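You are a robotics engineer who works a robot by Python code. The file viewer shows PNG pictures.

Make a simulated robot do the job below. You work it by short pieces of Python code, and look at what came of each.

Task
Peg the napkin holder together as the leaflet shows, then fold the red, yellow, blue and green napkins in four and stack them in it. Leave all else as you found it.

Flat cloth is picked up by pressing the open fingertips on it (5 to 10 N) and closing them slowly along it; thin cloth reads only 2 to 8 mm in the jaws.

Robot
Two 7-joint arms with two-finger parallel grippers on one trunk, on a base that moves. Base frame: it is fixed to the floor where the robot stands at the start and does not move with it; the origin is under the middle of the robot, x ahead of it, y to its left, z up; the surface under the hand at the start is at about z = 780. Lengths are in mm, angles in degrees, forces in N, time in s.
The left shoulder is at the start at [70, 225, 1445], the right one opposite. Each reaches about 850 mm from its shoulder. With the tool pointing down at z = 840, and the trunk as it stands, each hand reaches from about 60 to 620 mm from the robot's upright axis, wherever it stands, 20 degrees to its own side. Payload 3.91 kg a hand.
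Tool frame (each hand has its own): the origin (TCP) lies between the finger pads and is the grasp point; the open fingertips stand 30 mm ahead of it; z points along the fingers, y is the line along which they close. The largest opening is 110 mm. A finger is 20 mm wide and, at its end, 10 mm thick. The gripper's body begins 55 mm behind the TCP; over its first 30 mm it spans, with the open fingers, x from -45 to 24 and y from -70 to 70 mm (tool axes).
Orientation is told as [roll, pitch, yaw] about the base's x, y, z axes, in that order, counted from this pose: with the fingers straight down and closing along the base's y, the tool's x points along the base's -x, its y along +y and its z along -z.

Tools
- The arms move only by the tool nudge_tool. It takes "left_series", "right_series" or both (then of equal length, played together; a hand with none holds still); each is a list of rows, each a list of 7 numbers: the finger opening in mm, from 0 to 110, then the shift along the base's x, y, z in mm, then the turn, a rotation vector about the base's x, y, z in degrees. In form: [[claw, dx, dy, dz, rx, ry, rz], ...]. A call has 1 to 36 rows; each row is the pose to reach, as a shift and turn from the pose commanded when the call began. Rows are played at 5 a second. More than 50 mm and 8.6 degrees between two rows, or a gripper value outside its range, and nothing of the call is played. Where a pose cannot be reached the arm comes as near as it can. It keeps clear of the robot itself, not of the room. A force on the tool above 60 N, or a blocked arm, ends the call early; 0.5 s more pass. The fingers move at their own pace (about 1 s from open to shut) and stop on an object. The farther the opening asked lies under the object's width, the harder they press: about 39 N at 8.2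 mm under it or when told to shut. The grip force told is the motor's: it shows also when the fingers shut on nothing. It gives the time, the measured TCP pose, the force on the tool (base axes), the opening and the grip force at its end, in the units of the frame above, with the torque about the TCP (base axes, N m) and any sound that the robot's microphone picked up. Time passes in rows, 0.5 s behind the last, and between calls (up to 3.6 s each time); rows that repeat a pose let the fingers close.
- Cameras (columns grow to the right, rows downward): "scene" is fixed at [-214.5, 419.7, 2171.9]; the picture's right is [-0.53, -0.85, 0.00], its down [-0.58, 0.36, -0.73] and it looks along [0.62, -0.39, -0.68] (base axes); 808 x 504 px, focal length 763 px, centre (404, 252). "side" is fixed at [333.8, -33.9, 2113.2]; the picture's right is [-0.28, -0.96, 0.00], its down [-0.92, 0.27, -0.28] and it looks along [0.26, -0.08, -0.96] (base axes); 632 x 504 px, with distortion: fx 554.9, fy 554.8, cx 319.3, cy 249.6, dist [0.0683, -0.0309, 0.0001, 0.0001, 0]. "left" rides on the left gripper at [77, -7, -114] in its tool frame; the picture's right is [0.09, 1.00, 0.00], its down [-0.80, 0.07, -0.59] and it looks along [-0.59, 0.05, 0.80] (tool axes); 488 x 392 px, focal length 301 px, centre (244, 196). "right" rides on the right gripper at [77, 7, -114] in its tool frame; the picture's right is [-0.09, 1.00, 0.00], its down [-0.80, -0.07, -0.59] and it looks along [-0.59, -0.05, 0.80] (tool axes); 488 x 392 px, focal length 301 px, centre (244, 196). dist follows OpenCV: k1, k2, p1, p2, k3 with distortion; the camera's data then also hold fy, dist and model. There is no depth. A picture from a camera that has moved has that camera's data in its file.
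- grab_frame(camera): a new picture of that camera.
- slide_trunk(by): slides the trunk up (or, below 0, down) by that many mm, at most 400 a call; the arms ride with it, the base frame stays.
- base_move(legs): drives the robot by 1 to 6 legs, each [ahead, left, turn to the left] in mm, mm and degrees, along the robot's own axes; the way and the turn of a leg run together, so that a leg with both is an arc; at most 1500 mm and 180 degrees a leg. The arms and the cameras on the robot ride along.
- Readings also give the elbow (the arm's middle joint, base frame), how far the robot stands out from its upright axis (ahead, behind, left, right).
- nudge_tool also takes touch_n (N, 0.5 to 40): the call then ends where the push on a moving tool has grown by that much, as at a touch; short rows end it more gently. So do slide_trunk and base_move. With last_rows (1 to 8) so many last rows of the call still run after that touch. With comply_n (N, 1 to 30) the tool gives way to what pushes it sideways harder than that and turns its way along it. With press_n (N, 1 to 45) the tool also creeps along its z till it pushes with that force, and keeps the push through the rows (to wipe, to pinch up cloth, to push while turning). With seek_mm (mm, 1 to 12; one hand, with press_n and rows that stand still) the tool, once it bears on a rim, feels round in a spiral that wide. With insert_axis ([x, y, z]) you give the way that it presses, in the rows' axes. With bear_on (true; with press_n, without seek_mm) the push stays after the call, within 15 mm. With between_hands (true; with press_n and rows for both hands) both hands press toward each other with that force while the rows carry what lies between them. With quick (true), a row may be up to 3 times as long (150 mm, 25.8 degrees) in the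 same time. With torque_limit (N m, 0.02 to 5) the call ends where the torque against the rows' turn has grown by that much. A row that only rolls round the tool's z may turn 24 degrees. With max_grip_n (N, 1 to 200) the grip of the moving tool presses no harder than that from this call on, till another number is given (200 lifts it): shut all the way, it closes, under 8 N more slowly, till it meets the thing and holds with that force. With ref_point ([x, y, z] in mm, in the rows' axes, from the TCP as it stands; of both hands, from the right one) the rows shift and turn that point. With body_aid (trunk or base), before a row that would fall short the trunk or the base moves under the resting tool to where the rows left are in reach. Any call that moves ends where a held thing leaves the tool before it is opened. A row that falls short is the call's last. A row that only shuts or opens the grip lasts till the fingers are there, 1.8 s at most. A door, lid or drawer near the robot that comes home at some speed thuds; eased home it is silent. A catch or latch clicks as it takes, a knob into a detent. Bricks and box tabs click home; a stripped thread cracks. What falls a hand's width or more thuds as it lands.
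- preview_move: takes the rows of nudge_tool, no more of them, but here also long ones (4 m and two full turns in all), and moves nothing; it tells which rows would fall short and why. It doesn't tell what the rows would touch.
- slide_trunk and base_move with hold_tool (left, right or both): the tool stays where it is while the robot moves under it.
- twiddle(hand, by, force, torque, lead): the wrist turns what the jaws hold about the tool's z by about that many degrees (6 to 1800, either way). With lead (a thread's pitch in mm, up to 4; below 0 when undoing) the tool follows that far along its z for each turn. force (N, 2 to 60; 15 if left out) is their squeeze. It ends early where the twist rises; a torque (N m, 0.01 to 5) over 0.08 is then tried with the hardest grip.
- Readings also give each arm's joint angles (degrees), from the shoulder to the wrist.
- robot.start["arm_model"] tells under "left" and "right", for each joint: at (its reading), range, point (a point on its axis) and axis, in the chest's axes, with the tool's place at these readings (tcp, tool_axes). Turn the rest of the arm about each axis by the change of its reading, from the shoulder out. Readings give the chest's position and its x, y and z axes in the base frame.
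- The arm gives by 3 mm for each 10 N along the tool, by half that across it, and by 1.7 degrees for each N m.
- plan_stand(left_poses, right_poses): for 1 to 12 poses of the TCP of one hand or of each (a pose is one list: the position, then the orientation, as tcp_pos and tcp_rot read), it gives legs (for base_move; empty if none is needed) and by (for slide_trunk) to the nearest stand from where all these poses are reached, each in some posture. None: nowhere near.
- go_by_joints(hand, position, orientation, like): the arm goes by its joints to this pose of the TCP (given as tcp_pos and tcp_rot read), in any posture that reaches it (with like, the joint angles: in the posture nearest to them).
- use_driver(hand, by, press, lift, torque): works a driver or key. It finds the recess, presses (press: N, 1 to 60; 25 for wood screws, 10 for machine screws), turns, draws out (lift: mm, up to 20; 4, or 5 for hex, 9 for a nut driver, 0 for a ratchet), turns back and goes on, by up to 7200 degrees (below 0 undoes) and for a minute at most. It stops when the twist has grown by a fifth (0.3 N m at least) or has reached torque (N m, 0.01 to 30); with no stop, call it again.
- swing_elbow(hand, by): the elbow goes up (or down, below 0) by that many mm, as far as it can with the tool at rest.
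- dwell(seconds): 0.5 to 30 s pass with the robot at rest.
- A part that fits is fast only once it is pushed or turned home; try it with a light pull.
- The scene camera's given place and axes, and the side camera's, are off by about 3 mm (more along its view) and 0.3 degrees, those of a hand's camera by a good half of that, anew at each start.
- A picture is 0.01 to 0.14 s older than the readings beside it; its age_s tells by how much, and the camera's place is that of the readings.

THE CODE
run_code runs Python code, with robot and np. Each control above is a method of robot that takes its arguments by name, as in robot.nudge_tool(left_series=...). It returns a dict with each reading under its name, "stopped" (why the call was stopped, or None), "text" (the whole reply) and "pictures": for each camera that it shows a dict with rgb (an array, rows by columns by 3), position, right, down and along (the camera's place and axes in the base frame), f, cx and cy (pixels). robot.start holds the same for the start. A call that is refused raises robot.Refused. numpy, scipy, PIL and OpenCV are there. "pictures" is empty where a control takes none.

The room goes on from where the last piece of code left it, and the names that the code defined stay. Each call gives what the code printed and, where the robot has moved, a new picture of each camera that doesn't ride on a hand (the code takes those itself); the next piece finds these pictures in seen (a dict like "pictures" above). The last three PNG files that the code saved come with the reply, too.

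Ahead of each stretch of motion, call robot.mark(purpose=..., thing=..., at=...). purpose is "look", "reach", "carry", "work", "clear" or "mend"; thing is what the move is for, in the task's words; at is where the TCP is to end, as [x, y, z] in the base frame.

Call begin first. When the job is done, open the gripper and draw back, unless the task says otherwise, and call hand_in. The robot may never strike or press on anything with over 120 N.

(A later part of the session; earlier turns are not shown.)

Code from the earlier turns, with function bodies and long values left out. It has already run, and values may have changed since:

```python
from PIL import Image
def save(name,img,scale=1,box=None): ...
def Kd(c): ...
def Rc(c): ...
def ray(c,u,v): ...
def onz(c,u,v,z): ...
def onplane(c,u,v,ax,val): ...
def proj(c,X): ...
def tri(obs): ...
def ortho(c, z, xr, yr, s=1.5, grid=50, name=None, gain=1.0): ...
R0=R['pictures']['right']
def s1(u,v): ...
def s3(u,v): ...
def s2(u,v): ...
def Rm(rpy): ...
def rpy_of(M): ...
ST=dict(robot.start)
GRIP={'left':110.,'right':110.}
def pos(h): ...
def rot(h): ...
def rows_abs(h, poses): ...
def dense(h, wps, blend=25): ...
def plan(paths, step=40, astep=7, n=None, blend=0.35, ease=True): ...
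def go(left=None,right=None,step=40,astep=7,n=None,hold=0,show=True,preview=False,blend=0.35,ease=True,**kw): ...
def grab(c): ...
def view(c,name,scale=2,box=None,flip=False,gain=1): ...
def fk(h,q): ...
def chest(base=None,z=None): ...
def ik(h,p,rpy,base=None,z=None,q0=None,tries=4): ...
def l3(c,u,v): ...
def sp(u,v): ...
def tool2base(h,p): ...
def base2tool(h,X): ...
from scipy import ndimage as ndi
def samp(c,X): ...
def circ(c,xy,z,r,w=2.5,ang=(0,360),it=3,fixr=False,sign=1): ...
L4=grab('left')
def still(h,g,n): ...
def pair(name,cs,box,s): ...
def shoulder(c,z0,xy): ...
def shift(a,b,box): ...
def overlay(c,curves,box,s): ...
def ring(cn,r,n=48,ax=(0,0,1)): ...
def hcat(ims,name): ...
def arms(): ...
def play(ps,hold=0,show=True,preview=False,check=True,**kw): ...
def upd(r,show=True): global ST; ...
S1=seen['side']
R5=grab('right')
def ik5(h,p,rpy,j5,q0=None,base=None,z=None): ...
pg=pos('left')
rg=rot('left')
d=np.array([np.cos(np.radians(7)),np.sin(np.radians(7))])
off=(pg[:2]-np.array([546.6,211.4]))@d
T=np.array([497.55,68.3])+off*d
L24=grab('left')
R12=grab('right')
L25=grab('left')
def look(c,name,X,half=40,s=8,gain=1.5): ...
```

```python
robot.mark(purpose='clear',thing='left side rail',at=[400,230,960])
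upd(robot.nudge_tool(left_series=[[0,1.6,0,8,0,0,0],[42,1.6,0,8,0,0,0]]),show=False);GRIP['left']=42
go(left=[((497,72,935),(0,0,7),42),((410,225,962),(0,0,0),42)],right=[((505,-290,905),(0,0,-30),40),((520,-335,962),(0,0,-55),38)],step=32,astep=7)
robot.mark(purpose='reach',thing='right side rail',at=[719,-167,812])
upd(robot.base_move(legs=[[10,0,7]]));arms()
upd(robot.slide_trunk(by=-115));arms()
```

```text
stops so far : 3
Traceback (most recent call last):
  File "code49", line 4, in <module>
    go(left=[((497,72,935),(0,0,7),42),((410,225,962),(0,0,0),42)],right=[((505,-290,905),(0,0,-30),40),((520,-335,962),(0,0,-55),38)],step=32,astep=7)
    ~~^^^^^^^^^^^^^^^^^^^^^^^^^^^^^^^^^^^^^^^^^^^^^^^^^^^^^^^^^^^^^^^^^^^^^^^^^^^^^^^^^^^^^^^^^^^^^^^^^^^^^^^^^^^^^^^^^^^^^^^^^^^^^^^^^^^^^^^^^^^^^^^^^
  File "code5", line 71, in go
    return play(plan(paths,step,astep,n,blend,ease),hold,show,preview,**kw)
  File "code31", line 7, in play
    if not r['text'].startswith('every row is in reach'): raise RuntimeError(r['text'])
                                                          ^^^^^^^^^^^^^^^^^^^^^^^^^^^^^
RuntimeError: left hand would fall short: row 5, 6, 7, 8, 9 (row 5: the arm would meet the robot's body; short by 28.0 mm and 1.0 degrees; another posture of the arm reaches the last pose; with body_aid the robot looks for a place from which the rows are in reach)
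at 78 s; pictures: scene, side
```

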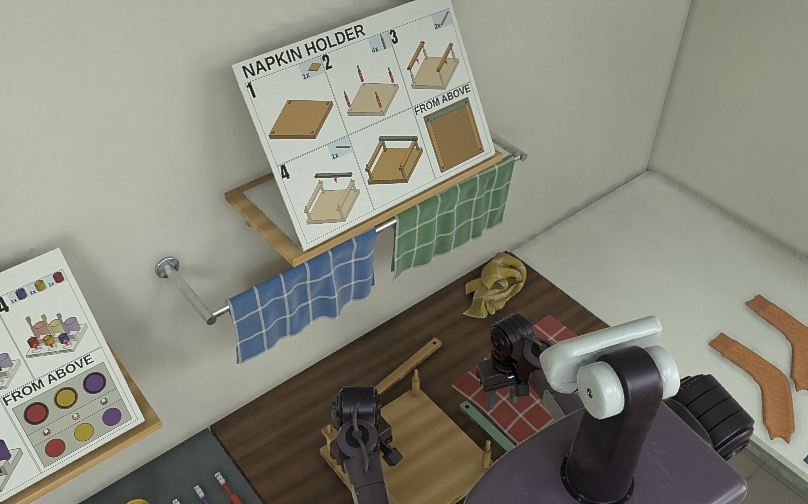

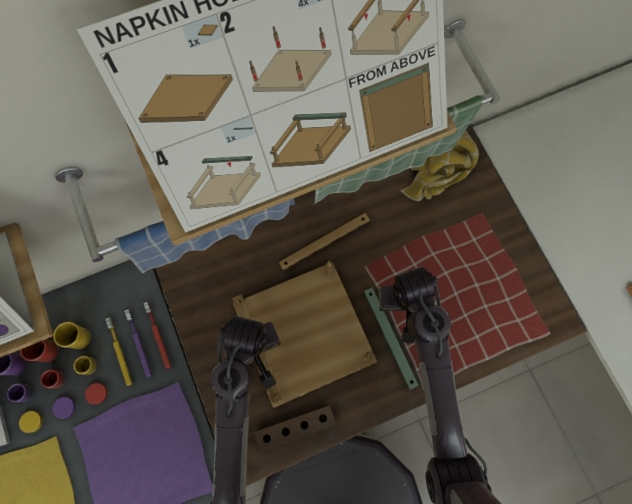

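```python
go(left=[((500,74,935),(0,0,7),42),((490,200,958),(0,0,3),42),((450,240,962),(0,0,0),42)],right=[((505,-285,900),(0,0,-28),40),((515,-325,948),(0,0,-48),40),((520,-335,962),(0,0,-55),38)],step=32,astep=7)
robot.mark(purpose='reach',thing='right side rail',at=[719,-167,812])
upd(robot.base_move(legs=[[10,0,7]]));arms()
upd(robot.slide_trunk(by=-115));arms()
```

```text
Traceback (most recent call last):
  File "code50", line 2, in <module>
    go(left=[((500,74,935),(0,0,7),42),((490,200,958),(0,0,3),42),((450,240,962),(0,0,0),42)],right=[((505,-285,900),(0,0,-28),40),((515,-325,948),(0,0,-48),40),((520,-335,962),(0,0,-55),38)],step=32,astep=7)
    ~~^^^^^^^^^^^^^^^^^^^^^^^^^^^^^^^^^^^^^^^^^^^^^^^^^^^^^^^^^^^^^^^^^^^^^^^^^^^^^^^^^^^^^^^^^^^^^^^^^^^^^^^^^^^^^^^^^^^^^^^^^^^^^^^^^^^^^^^^^^^^^^^^^^^^^^^^^^^^^^^^^^^^^^^^^^^^^^^^^^^^^^^^^^^^^^^^^^^^^^^^^^
  File "code5", line 71, in go
    return play(plan(paths,step,astep,n,blend,ease),hold,show,preview,**kw)
  File "code31", line 7, in play
    if not r['text'].startswith('every row is in reach'): raise RuntimeError(r['text'])
                                                          ^^^^^^^^^^^^^^^^^^^^^^^^^^^^^
RuntimeError: left hand would fall short: row 4, 5, 6, 7, 8, 9 (row 4: the arm would meet the robot's body; short by 9.0 mm and 0.0 degrees; another posture of the arm reaches the last pose; with body_aid the robot looks for a place from which the rows are in reach)
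at 78 s; pictures: scene, side
```

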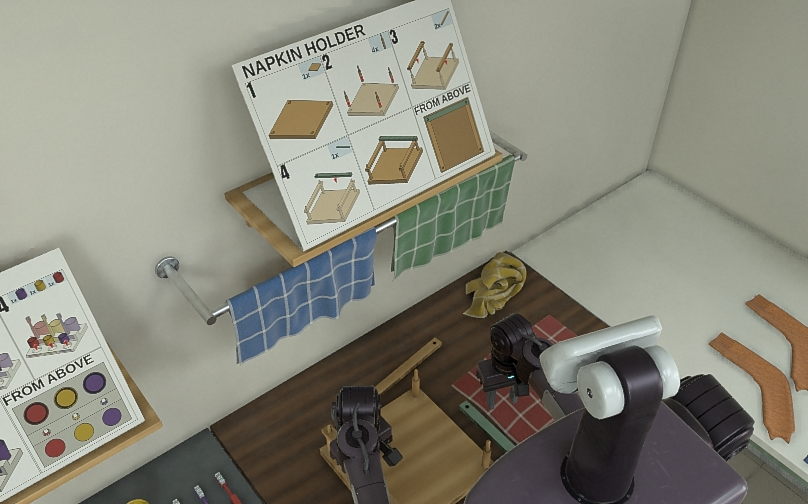

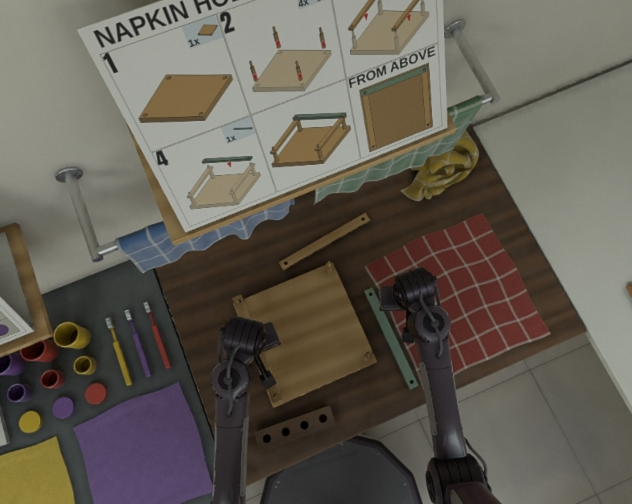

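```python
arms()
def pv(left=None,right=None,**kw):
    ps=plan({h:w for h,w in(('left',left),('right',right)) if w is not None},**kw)
    return robot.preview_move(**{h+'_series':rows_abs(h,p) for h,p in ps.items()})['text']
for w in[[((497,68,960),(0,0,7),42)],
         [((497,68,925),(0,0,7),42),((497,230,925),(0,0,7),42)],
         [((497,68,925),(0,0,7),42),((530,230,925),(0,0,7),42),((530,230,960),(0,0,7),42)],
         [((497,68,925),(0,0,7),42),((497,200,925),(0,0,7),42),((450,240,960),(0,0,7),42)],
         [((497,68,925),(0,0,7),42),((497,200,925),(0,-8,7),42),((450,240,960),(0,-15,7),42)],
         [((497,68,925),(0,0,7),42),((497,200,925),(0,0,-10),42),((450,240,960),(0,0,-30),42)]]:
    print(w[-1],pv(left=w,step=30))
```

```text
left [13.3, -6.3, -15.6, 85.0, -14.1, -99.5, 37.4] elbow [157.0, 187.0, 1040.0]
right [10.0, 0.0, 9.5, 87.1, -13.0, -97.1, 18.6] elbow [141.0, -229.0, 1033.0]
chest [4.7, -0.8, 1324.7] base [-1.7, 1.6, -0.1] out [550.0, 260.0, 280.0, 330.0]
((497, 68, 960), (0, 0, 7), 42) every row is in reach
((497, 230, 925), (0, 0, 7), 42) left hand would fall short: row 5, 6, 7, 8 (row 5: the arm would meet the robot's body; short by 19.0 mm and 0.0 degrees; another posture of the arm reaches the last pose; with body_aid the robot looks for a place from which the rows are in reach)
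((530, 230, 960), (0, 0, 7), 42) left hand would fall short: row 6, 7, 8, 9 (row 6: the arm would meet the robot's body; short by 28.0 mm and 0.0 degrees; another posture of the arm reaches the last pose; with body_aid the robot looks for a place from which the rows are in reach)
((450, 240, 960), (0, 0, 7), 42) left hand would fall short: row 6, 7, 8, 9, 10 (row 6: the arm would meet the robot's body; short by 24.0 mm and 0.0 degrees; another posture of the arm reaches the last pose; with body_aid the robot looks for a place from which the rows are in reach)
((450, 240, 960), (0, -15, 7), 42) every row is in reach
((450, 240, 960), (0, 0, -30), 42) left hand would fall short: row 4, 5, 6, 7, 8, 9, 10 (row 4: the arm would meet the robot's body; short by 19.0 mm and 2.0 degrees; another posture of the arm reaches the last pose; with body_aid the robot looks for a place from which the rows are in reach)
at 78 s; pictures: scene, side
```

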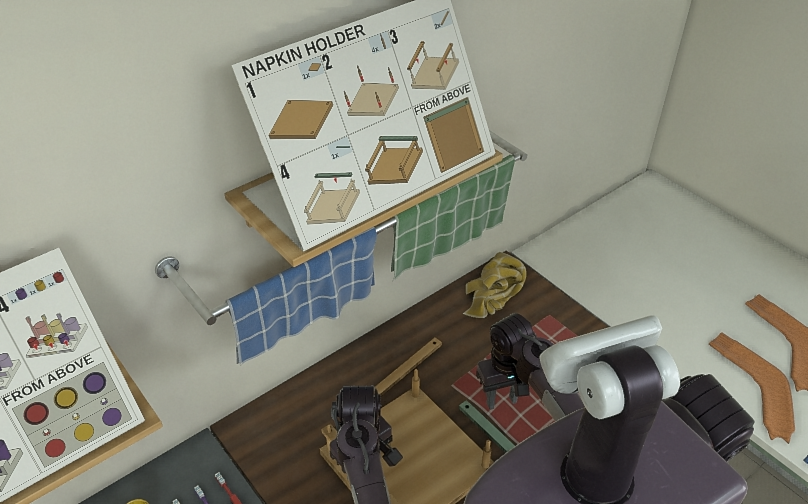

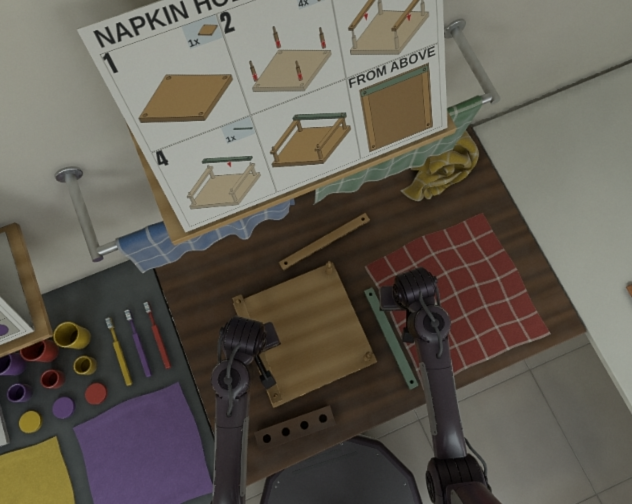

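```python
go(left=[((497,68,927),(0,0,7),42),((490,190,935),(0,-10,5),42),((440,240,962),(0,-18,0),42)],right=[((505,-282,890),(0,0,-28),40),((515,-322,940),(0,0,-50),40),((520,-335,962),(0,0,-60),38)],step=32,astep=7)
robot.mark(purpose='reach',thing='right side rail',at=[719,-167,812])
upd(robot.base_move(legs=[[10,0,7]]));arms()
upd(robot.slide_trunk(by=-115));arms()
```

```text
t 81.6 stopped: None
  left pos [440.1 240.  962.5] rot [  0.1 -17.7   0.2] F [ 0.6 -0.1 -0.2] gap 41.9 grip 0.0
  right pos [ 519.5 -334.2  962.1] rot [ -0.2   0.2 -60. ] F [-1.  -0.4 -2. ] gap 37.7 grip 0.0
   stops so far : 3
t 83.2 stopped: None
  left pos [415.8 293.8 962.5] rot [  0.1 -17.7   7.4] F [ 0.4  0.7 -1.7] gap 41.9 grip 0.0
  right pos [ 567.  -265.3  962.5] rot [ -0.2   0.2 -52.7] F [-0.4 -1.  -1.3] gap 37.7 grip 0.0
   stops so far : 3
left [-8.3, -7.3, 10.6, 121.8, -23.1, -95.0, 10.5] elbow [32.0, 195.0, 1027.0]
right [18.1, 5.5, 11.0, 91.6, 5.0, -110.6, 43.1] elbow [222.0, -233.0, 1048.0]
chest [13.7, 0.3, 1324.7] base [4.3, -1.9, 7.3] out [580.0, 260.0, 300.0, 380.0]
t 85.1 stopped: None
  left pos [415.6 294.2 848.6] rot [  0.1 -17.8   7.4] F [-0.3  0.8 -1.7] gap 41.9 grip 0.0
  right pos [ 566.6 -265.4  848.2] rot [ -0.2   0.1 -52.7] F [-0.8 -0.6 -0.6] gap 37.7 grip 0.0
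   stops so far : 3
left [-8.2, -7.4, 10.7, 121.7, -23.2, -95.1, 10.4] elbow [32.0, 195.0, 913.0]
right [18.1, 5.5, 11.0, 91.6, 4.9, -110.6, 43.2] elbow [222.0, -233.0, 933.0]
chest [13.0, 0.2, 1210.2] base [4.4, -1.9, 7.3] out [580.0, 260.0, 300.0, 380.0]
at 85 s; pictures: scene, side
```

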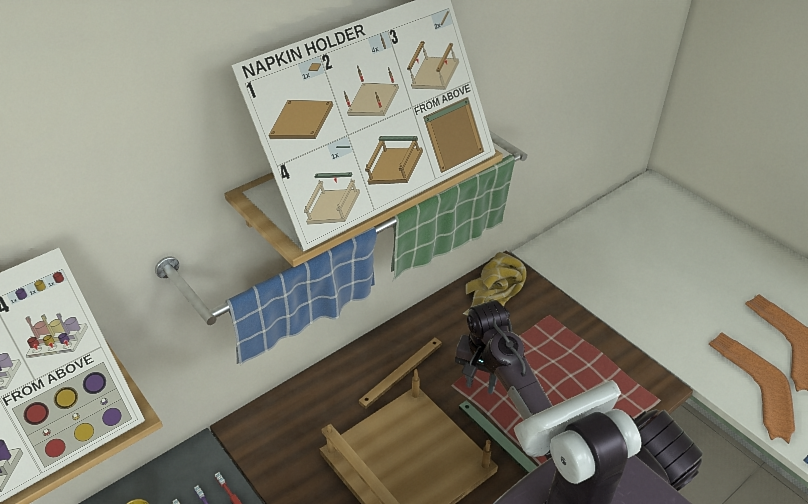

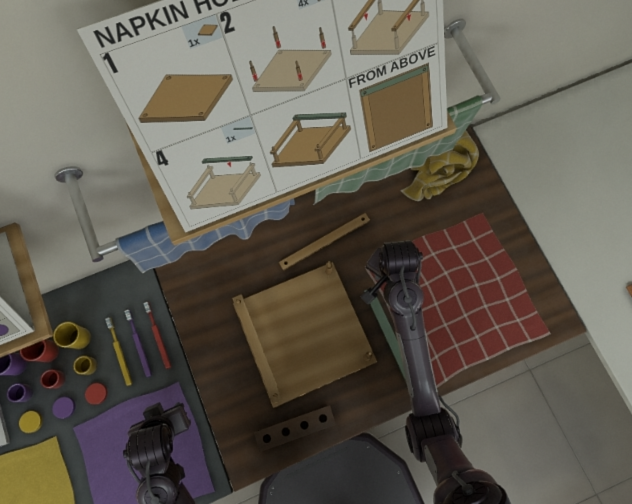

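```python
print(pv(right=[((700,-222,845),(0,0,-75.6),38),((719,-167,835),None,38),((719,-167,811),None,38)],step=30))
go(right=[((712,-215,842),(0,0,-75.6),38)],step=30)
R13=grab('right');view(R13,'r.png',3);arms()
```

```text
every row is in reach
t 87.0 stopped: None
  left pos [415.6 293.8 847.6] rot [  0.1 -17.8   7.4] F [-0.4  0.2 -1.3] gap 41.9 grip 0.0
  right pos [ 712.7 -214.5  841.1] rot [  0.   -0.2 -75.8] F [ 0.7 -0.4  0.5] gap 37.7 grip 0.0
   stops so far : 3
left [-8.4, -7.4, 10.6, 121.8, -23.2, -94.9, 10.5] elbow [31.0, 195.0, 913.0]
right [49.9, 4.6, 2.6, 43.3, 14.5, -93.2, 63.4] elbow [350.0, -208.0, 1033.0]
chest [14.1, 0.5, 1210.2] base [4.4, -1.9, 7.3] out [730.0, 260.0, 300.0, 350.0]
at 87 s; pictures: scene, side, r.png
```

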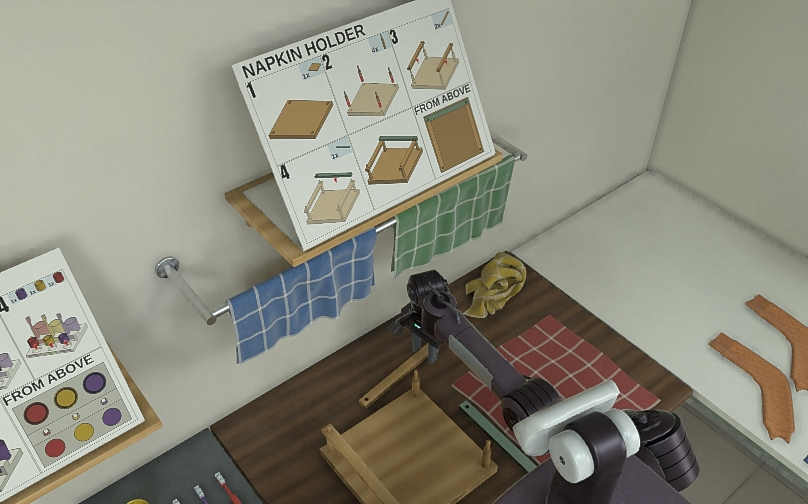

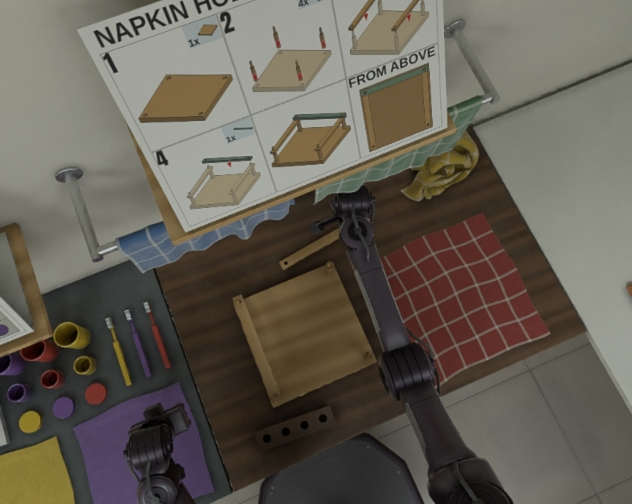

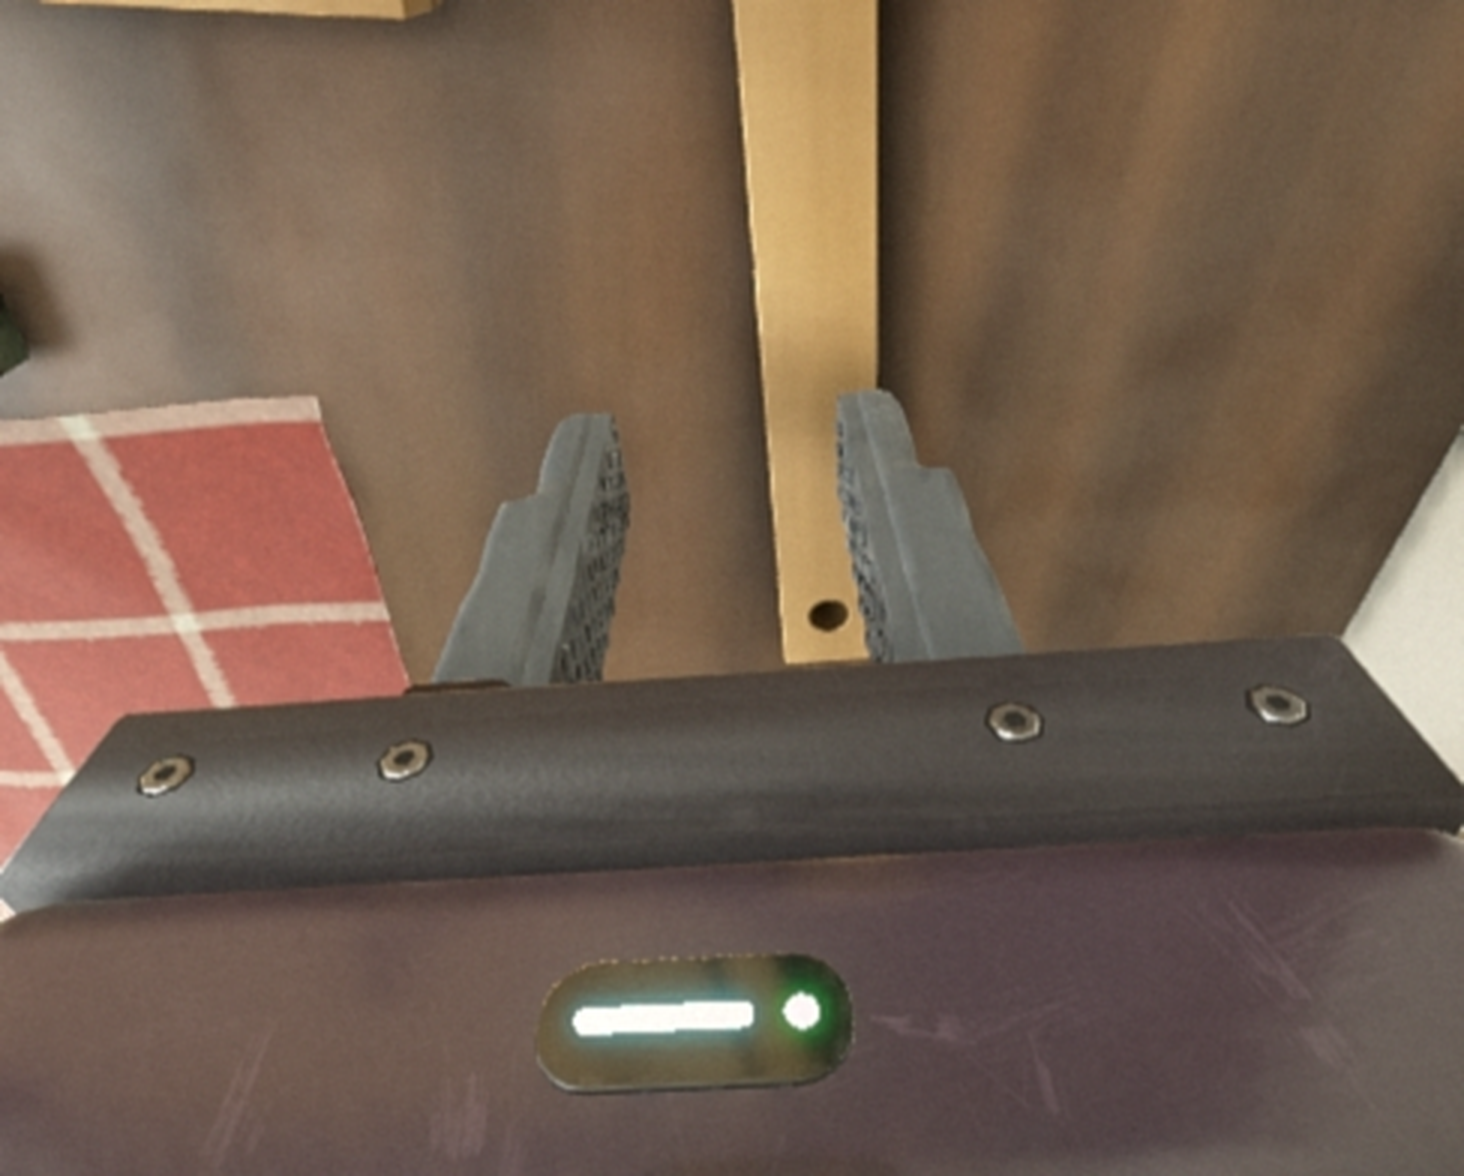

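```python
def edges(c,p0,d,z,w,ts,win=3):
    # centre line of a bright bar: returns points, widths
    d=np.array(d,float);n=np.array([-d[1],d[0]]);out=[]
    for t in ts:
        s=np.arange(-w/2-win,w/2+win,0.1);P2=np.array(p0)+t*d+s[:,None]*n
        g=ndi.gaussian_filter1d(samp(c,np.c_[P2,np.full(len(s),z)]).sum(-1),3,order=1,mode='nearest')
        a=s[s<0][g[s<0].argmax()];b=s[s>0][g[s>0].argmin()];out.append((t,(a+b)/2,b-a))
    out=np.array(out);k=np.polyfit(out[:,0],out[:,1],1)
    return round(np.degrees(np.arctan2(d[1],d[0])+np.arctan(k[0])),2),round(k[1],2),round(np.median(out[:,2]),2)
for z in(789,790,791,792):
    a=circ(R13,onz(R13,828/3,615/3,z),z,4.5,w=2);b=circ(R5,onz(R5,752/2,345/2,z),z,4.5,w=2)
    v=a[0]-b[0];print(z,a,b,np.linalg.norm(v).round(1),np.degrees(np.arctan2(v[1],v[0])).round(2),edges(R13,a[0],v/np.linalg.norm(v),z,22,np.arange(-105,-60,5)))
print('plate corner',onz(R13,407/3,19/3,798).round(1),'red corner',onz(R13,318/3,397/3,780).round(1),onz(R5,226/2,219/2,780).round(1))
```

```text
789 (array([ 744.06, -264.36]), 4.54, 0.1) (array([689.06, -47.13]), 4.59, 0.1) 224.1 -75.79 (np.float64(-75.45), np.float64(0.06), np.float64(22.3))
790 (array([ 743.8 , -263.61]), 4.51, 0.09) (array([688.39, -47.59]), 4.57, 0.1) 223.0 -75.61 (np.float64(-75.33), np.float64(0.24), np.float64(22.2))
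791 (array([ 743.54, -262.84]), 4.48, 0.1) (array([687.71, -48.06]), 4.54, 0.1) 221.9 -75.43 (np.float64(-75.37), np.float64(0.17), np.float64(22.0))
792 (array([ 743.27, -262.09]), 4.45, 0.1) (array([687.04, -48.52]), 4.52, 0.1) 220.8 -75.25 (np.float64(-75.34), np.float64(0.24), np.float64(21.9))
plate corner [ 655.4 -157.7  798. ] red corner [ 628.4 -231.2  780. ] [ 627.8 -232.2  780. ]
at 87 s; pictures: none, as the robot has not moved
```

```python
go(right=[((722,-180,836),(0,0,-75.4),38),((719.2,-166.6,826),None,38),((719.2,-166.6,812),None,38)],step=14,blend=0.3,hold=1)
r=upd(robot.nudge_tool(right_series=[[0,0,0,0,0,0,0]]));GRIP['right']=0
pg=pos('right');rg=rot('right');dd=np.array([np.cos(np.radians(-75.4)),np.sin(np.radians(-75.4))])
s_=(np.array([743.7,-263.3])-pg[:2])@dd;print('hole ahead by',s_)
R14=grab('right');view(R14,'r.png',2)
```

```text
t 89.4 stopped: None
  left pos [415.7 293.9 847.4] rot [  0.1 -17.7   7.4] F [-0.1  0.2 -1.3] gap 41.9 grip 0.0
  right pos [ 719.7 -167.   812.4] rot [ -0.3   0.2 -75.2] F [-0.1 -0.4 -0.6] gap 37.7 grip 0.0
   stops so far : 3
t 90.1 stopped: None
  left pos [415.7 294.  847.4] rot [  0.1 -17.7   7.4] F [-0.5  0.3 -1.2] gap 41.9 grip 0.1
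  right pos [ 718.8 -167.6  812.2] rot [ -0.4   0.3 -75.2] F [0.9 0.2 0.7] gap 20.8 grip 39.2
   left_mean force : [-0.38, 0.28, -1.2]
   right_mean force : [0.69, 0.17, 0.13]
   stops so far : 3
hole ahead by 98.88629463537822
at 90 s; pictures: scene, side, r.png
```

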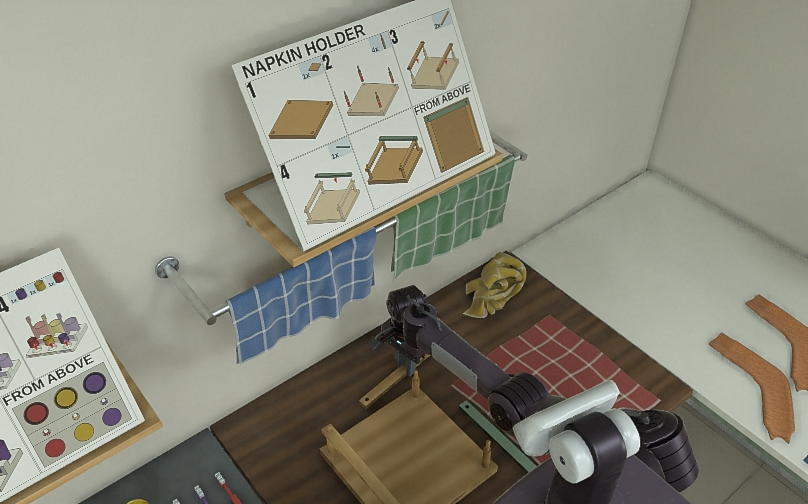

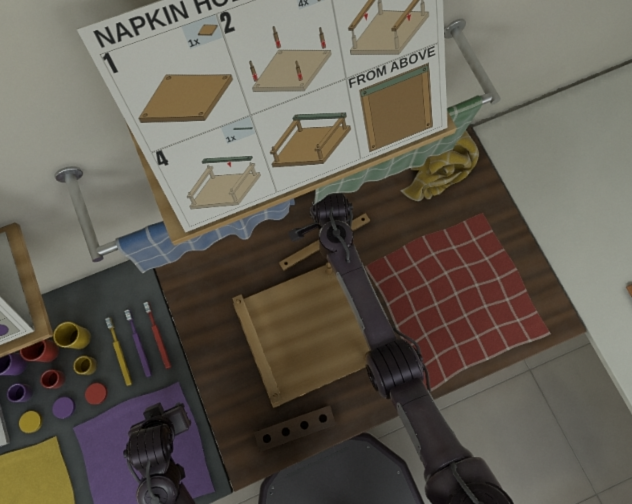

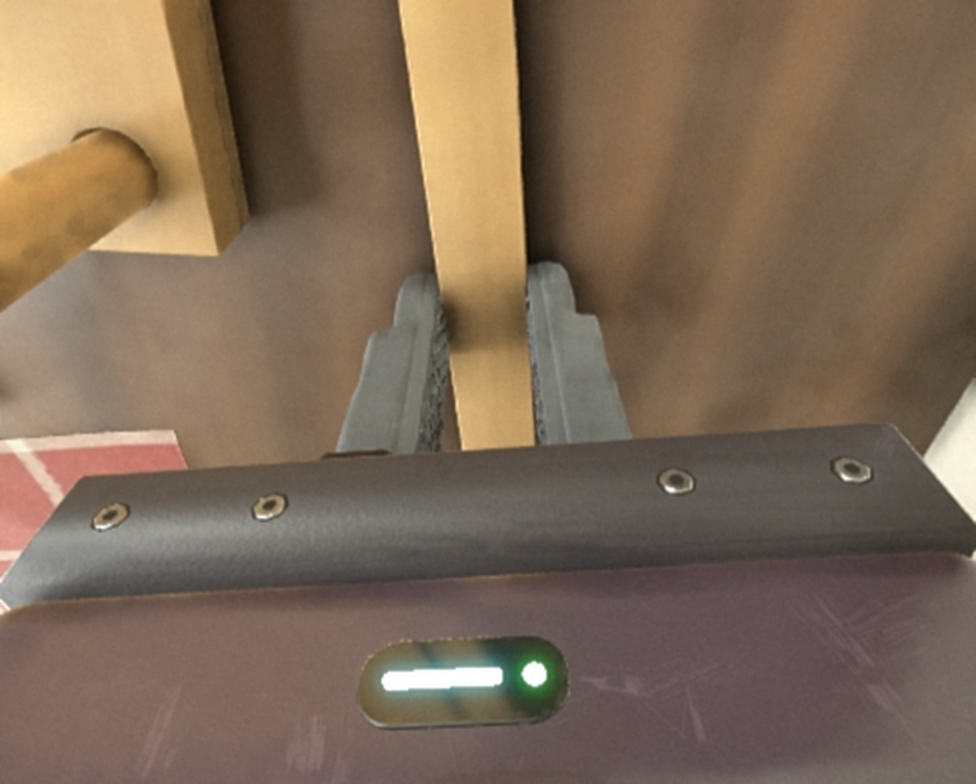

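```python
dr=np.array([222.5,26.3]);dr/=np.linalg.norm(dr);yawR=np.degrees(np.arctan2(dr[1],dr[0]))
FRt=np.array([634.6,-141.3]);T=FRt+dr*((np.array([636.6,-142.0])-FRt)@dr-s_);print(T,yawR)
robot.mark(purpose='carry',thing='right side rail',at=[T[0],T[1],889])
go(right=[((720,-175,836),(rg[0],rg[1],-75),0),((695,-285,842),(0,0,-72),0),((580,-300,842),(0,0,-40),0)],step=32)
upd(robot.slide_trunk(by=110));arms()
print(pv(right=[((545,-200,945),(0,0,-5),0),((T[0],T[1],926),(0,0,yawR),0),((T[0],T[1],885),None,0)],step=28))
```

```text
[ 538.28819815 -152.68427141] 6.741210468144381
t 93.2 stopped: None
  left pos [415.9 293.6 847.4] rot [  0.1 -17.7   7.4] F [-0.3  0.7  0. ] gap 41.9 grip 0.0
  right pos [ 580.5 -299.6  842.3] rot [  0.2  -0.3 -40.2] F [-1.3  0.  -1.8] gap 20.8 grip 38.8
   stops so far : 3
t 95.1 stopped: None
  left pos [416.  293.9 956.4] rot [  0.2 -17.7   7.4] F [-0.3  0.1 -1. ] gap 41.9 grip 0.1
  right pos [ 580.4 -299.7  951.8] rot [  0.2  -0.2 -40.3] F [ 0.8  0.4 -3.3] gap 20.8 grip 38.9
   stops so far : 3
left [-8.3, -7.3, 10.6, 121.6, -23.1, -94.9, 10.5] elbow [31.0, 195.0, 1022.0]
right [20.9, 5.5, 18.1, 87.1, -4.5, -108.1, 32.9] elbow [235.0, -233.0, 1048.0]
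chest [13.9, 0.1, 1319.7] base [4.4, -1.9, 7.3] out [590.0, 260.0, 300.0, 420.0]
right hand would fall short: row 5, 6, 7, 8, 9, 10 (row 5: the arm would meet the robot's body; short by 18.0 mm and 6.0 degrees; another posture of the arm reaches the last pose; with body_aid the robot looks for a place from which the rows are in reach)
at 95 s; pictures: scene, side
```

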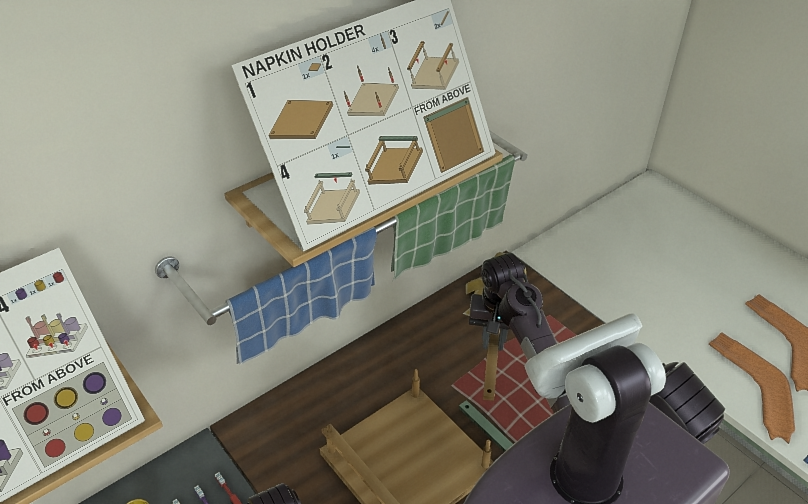

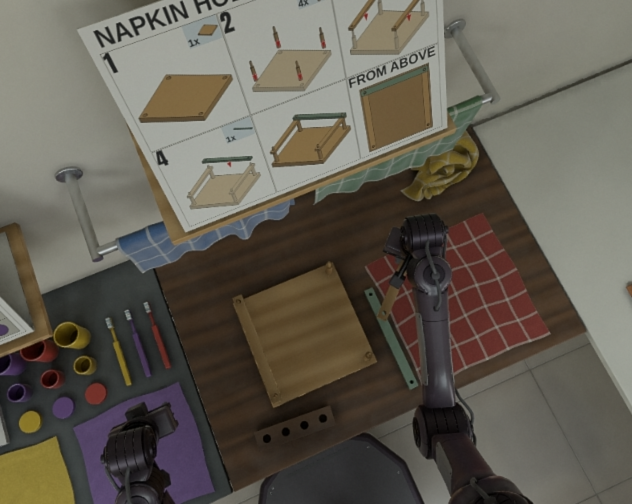

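```python
upd(robot.slide_trunk(by=90,hold_tool='right'));arms()
go(right=[((548,-190,942),(0,0,0),0),((T[0],T[1],925),(0,0,yawR),0)],step=26)
arms()
R15=grab('right');view(R15,'r.png',3)
```

```text
t 97.0 stopped: None
  left pos [ 416.   293.3 1047.1] rot [  0.1 -17.7   7.4] F [-1.5  0.5 -1.6] gap 41.9 grip 0.2
  right pos [ 580.5 -299.7  951.4] rot [  0.2  -0.3 -40.2] F [ 0.   0.  -0.1] gap 20.8 grip 39.7
   stops so far : 3
left [-8.4, -7.3, 10.4, 121.7, -22.9, -94.9, 10.4] elbow [31.0, 195.0, 1112.0]
right [18.2, 5.5, 18.5, 75.9, -8.0, -94.4, 36.2] elbow [222.0, -235.0, 1133.0]
chest [13.9, -0.0, 1409.7] base [4.4, -1.9, 7.3] out [590.0, 260.0, 300.0, 420.0]
t 99.3 stopped: None
  left pos [ 416.1  293.9 1047.3] rot [  0.1 -17.7   7.4] F [-1.6  0.6 -1.6] gap 41.9 grip 0.1
  right pos [ 538.3 -152.   926.4] rot [0.4 0.5 7. ] F [ 0.5 -1.  -0.6] gap 20.8 grip 38.6
   stops so far : 3
left [-8.3, -7.3, 10.4, 121.8, -22.9, -95.0, 10.4] elbow [31.0, 195.0, 1112.0]
right [11.2, -0.9, 4.6, 81.8, -23.3, -93.6, 19.2] elbow [184.0, -201.0, 1119.0]
chest [13.8, 0.8, 1409.5] base [4.4, -1.9, 7.3] out [560.0, 260.0, 300.0, 290.0]
at 99 s; pictures: scene, side, r.png
```

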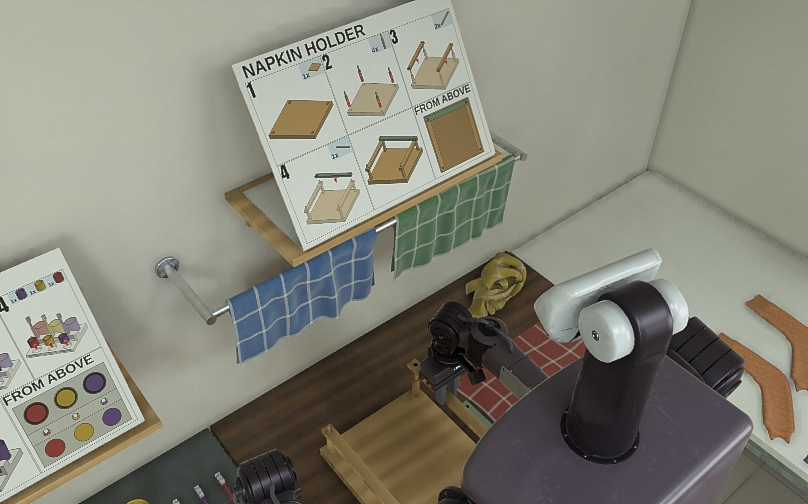

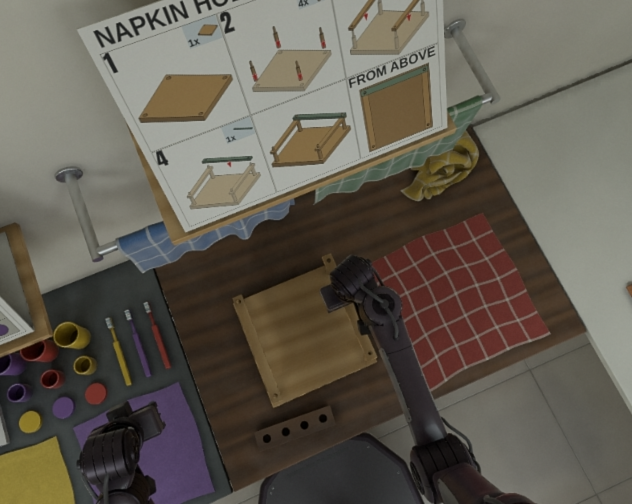

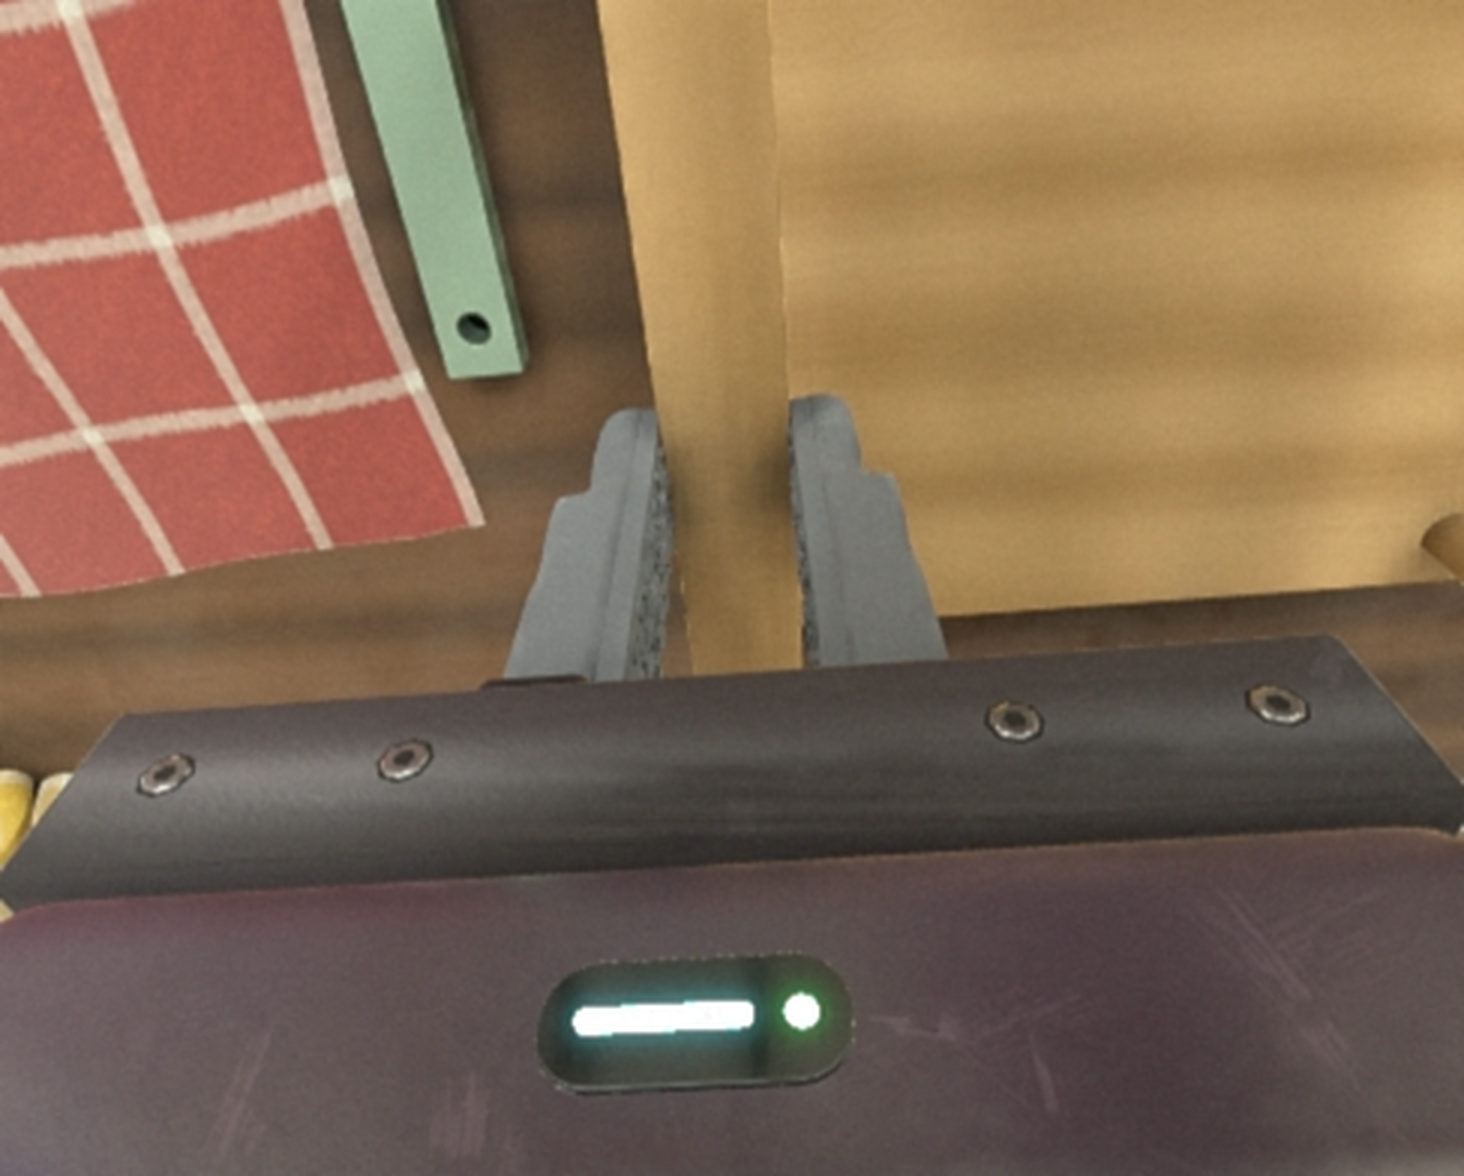

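```python
g15=circ(R15,onz(R15,474/3,328/3,790),790,4.5,w=2);g0=circ(R0,onz(R0,249,211.5,790),790,4.5,w=2.5,fixr=True)
print(g15,g0,'red corner',onz(R15,484/3,524/3,778).round(1))
assert np.linalg.norm(g15[0]-g0[0])<3.5
robot.mark(purpose='work',thing='right side rail',at=[T[0],T[1],889])
go(right=[((T[0],T[1],921),(0,0.3,6.85),0),((T[0],T[1],889),None,0),((T[0]-2,T[1],877),None,0)],step=4,ease=False,blend=0.1,touch_n=7)
print(ST['right_moment'])
look('side','s1.png',[(634,-146,870),(412,-172,870)],25,12)
look('scene','s2.png',[(636,-138,870),(414,-165,870)],30,8)
```

```text
(array([ 555.71, -224.18]), 4.57, 0.11) (array([ 555.52, -224.37]), 4.5, 0.2) red corner [ 628.4 -233.2  778. ]
t 102.2 stopped: stopped in row 12 (right hand): the force on the tool changed by as much as was asked; the commanded pose now lies on the row's line, as far along as the tool got
  left pos [ 416.1  293.9 1047.4] rot [  0.1 -17.7   7.4] F [-1.9  0.  -1.3] gap 41.9 grip 0.1
  right pos [ 538.3 -152.4  889.3] rot [-0.3  0.2  7. ] F [ 1.9 -0.8 -1.2] gap 20.8 grip 38.9
   stops so far : 3
[0.15, 0.22, 0.08]
at 102 s; pictures: scene, side, s1.png, s2.png
```

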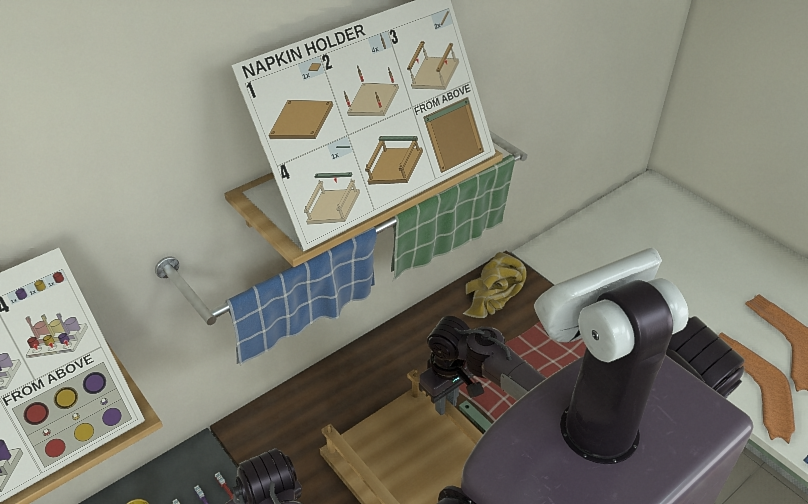

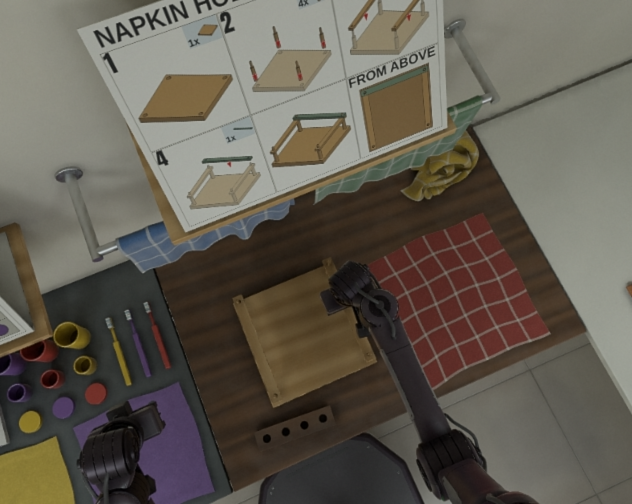

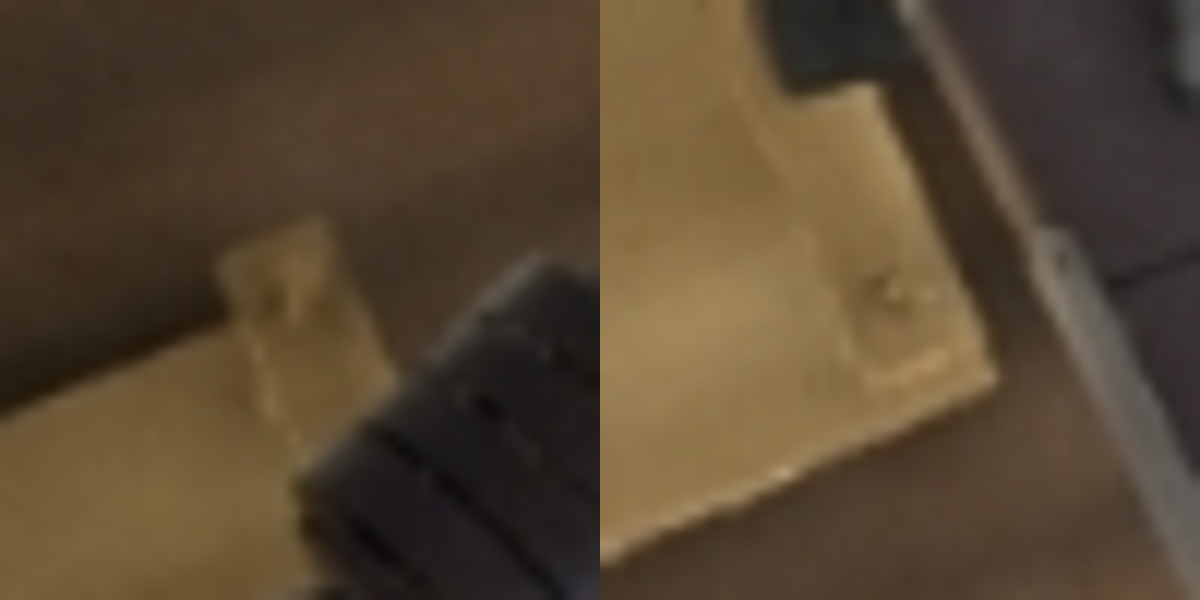

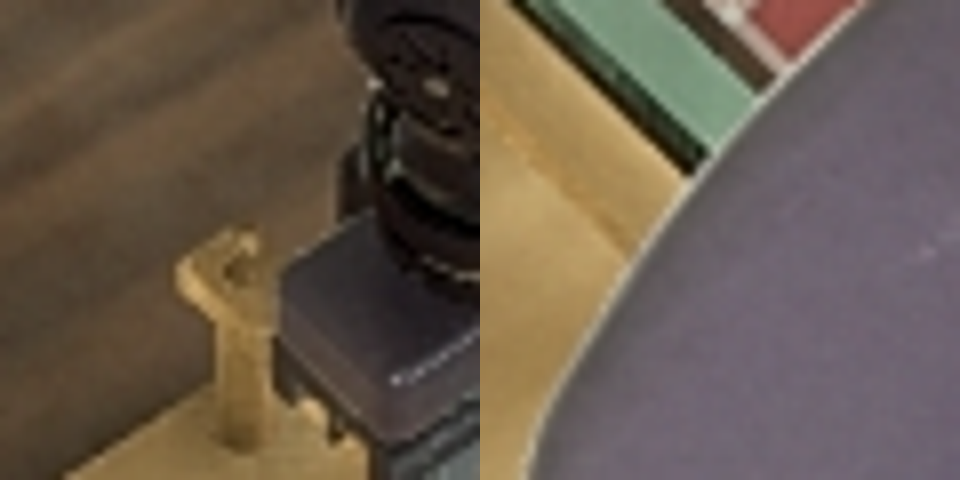

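```python
def toolcam(h,c):
    M=Rm(rot(h));p=pos(h);d=dict(c);d['position']=M.T@(np.array(c['position'])-p)
    for k in('right','down','along'): d[k]=M.T@np.array(c[k])
    return d
R16=grab('right');RT=toolcam('right',R16)
for uv in[(1337,635),(127,714),(1460,780),(0,875)]:
    print(uv,[onz(RT,uv[0]/3,uv[1]/3,z).round(1).tolist() for z in(-55,-60,-70)])
print('carriage',onz(RT,1440/3,705/3,-52).round(1))
for p,r in[((459,-236,813.5),(5,0,7)),((620,-45,940),(0,0,-83)),((620,-45,900),(0,0,-83)),((623,-15,900),(0,0,97))]: print(ik('right',p,r))
```

```text
(1337, 635) [[23.9, 53.2, -55.0], [28.4, 49.3, -60.0], [37.4, 41.4, -70.0]]
(127, 714) [[23.9, -53.0, -55.0], [28.4, -47.9, -60.0], [37.4, -37.8, -70.0]]
(1460, 780) [[4.2, 70.6, -55.0], [10.4, 65.1, -60.0], [22.7, 54.3, -70.0]]
(0, 875) [[2.2, -78.0, -55.0], [8.6, -70.8, -60.0], [21.2, -56.4, -70.0]]
carriage [ 11.6  67.9 -52. ]
(0.0, [2, 12, 9, 72, -51, -68, 39], [144, -275, 1117])
(0.0, [33, -4, -8, 53, -15, -87, 115], [285, -165, 1171])
(0.0, [36, -4, -11, 43, -17, -78, 118], [296, -168, 1179])
(0.0, [46, -3, -19, 29, -35, -70, -40], [330, -161, 1214])
at 102 s; pictures: none, as the robot has not moved
```

```python
for z in(798,800): print(z,'FR base from R14',circ(R14,(636,-141.5),z,8.3,ang=(-30,80),w=2,fixr=True,sign=-1),circ(R14,(636,-141.5),z,8.3,ang=(-30,80),w=2,fixr=True,sign=1))
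hcat([overlay(R14,[(ring((636.5,-141.5,800),8.3),(255,0,0)),(ring((634.6,-143.3,800),8.3),(0,255,255))],(20,50,100,120),10)],'r.png')
upd(robot.nudge_tool(right_series=[[0,-0.9,0,-4,0,0,0],[0,-1.8,0,-8,0,0,0]]))
robot.mark(purpose='clear',thing='right side rail',at=[530,-160,915])
upd(robot.nudge_tool(right_series=[[0,1.8,0,8,0,0,0],[38,1.8,0,8,0,0,0]]),show=False);GRIP['right']=38
robot.mark(purpose='reach',thing='green bar',at=[444.2,-237.2,812])
go(right=[((536,-153,915),(0,0,7),38),((490,-232,912),None,38),((444.2,-237.6,845),None,38)],step=28)
R17=grab('right');view(R17,'r2.png',2)
```

```text
798 FR base from R14 (array([ 633.64, -142.77]), 8.3, 0.33) (array([ 635.81, -141.95]), 8.3, 0.11)
800 FR base from R14 (array([ 634.65, -142.02]), 8.3, 0.31) (array([ 636.79, -141.21]), 8.3, 0.1)
t 102.8 stopped: None
  left pos [ 414.6  294.4 1047.5] rot [  0.1 -17.8   7.4] F [-1.6 -0.2 -1.7] gap 41.9 grip 0.0
  right pos [ 538.  -152.1  889. ] rot [-0.4  0.1  6.9] F [ 2.2 -0.6 13.9] gap 20.8 grip 39.0
   stops so far : 3
   stops so far : 3
t 105.9 stopped: None
  left pos [ 416.   293.5 1047.4] rot [  0.1 -17.7   7.4] F [-1.6 -0.5 -1.1] gap 41.9 grip 0.1
  right pos [ 444.8 -238.2  844.8] rot [-0.1  0.   6.9] F [ 0.1 -0.3  0.2] gap 37.8 grip 0.0
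   stops so far : 3
at 106 s; pictures: scene, side, r.png, r2.png
```

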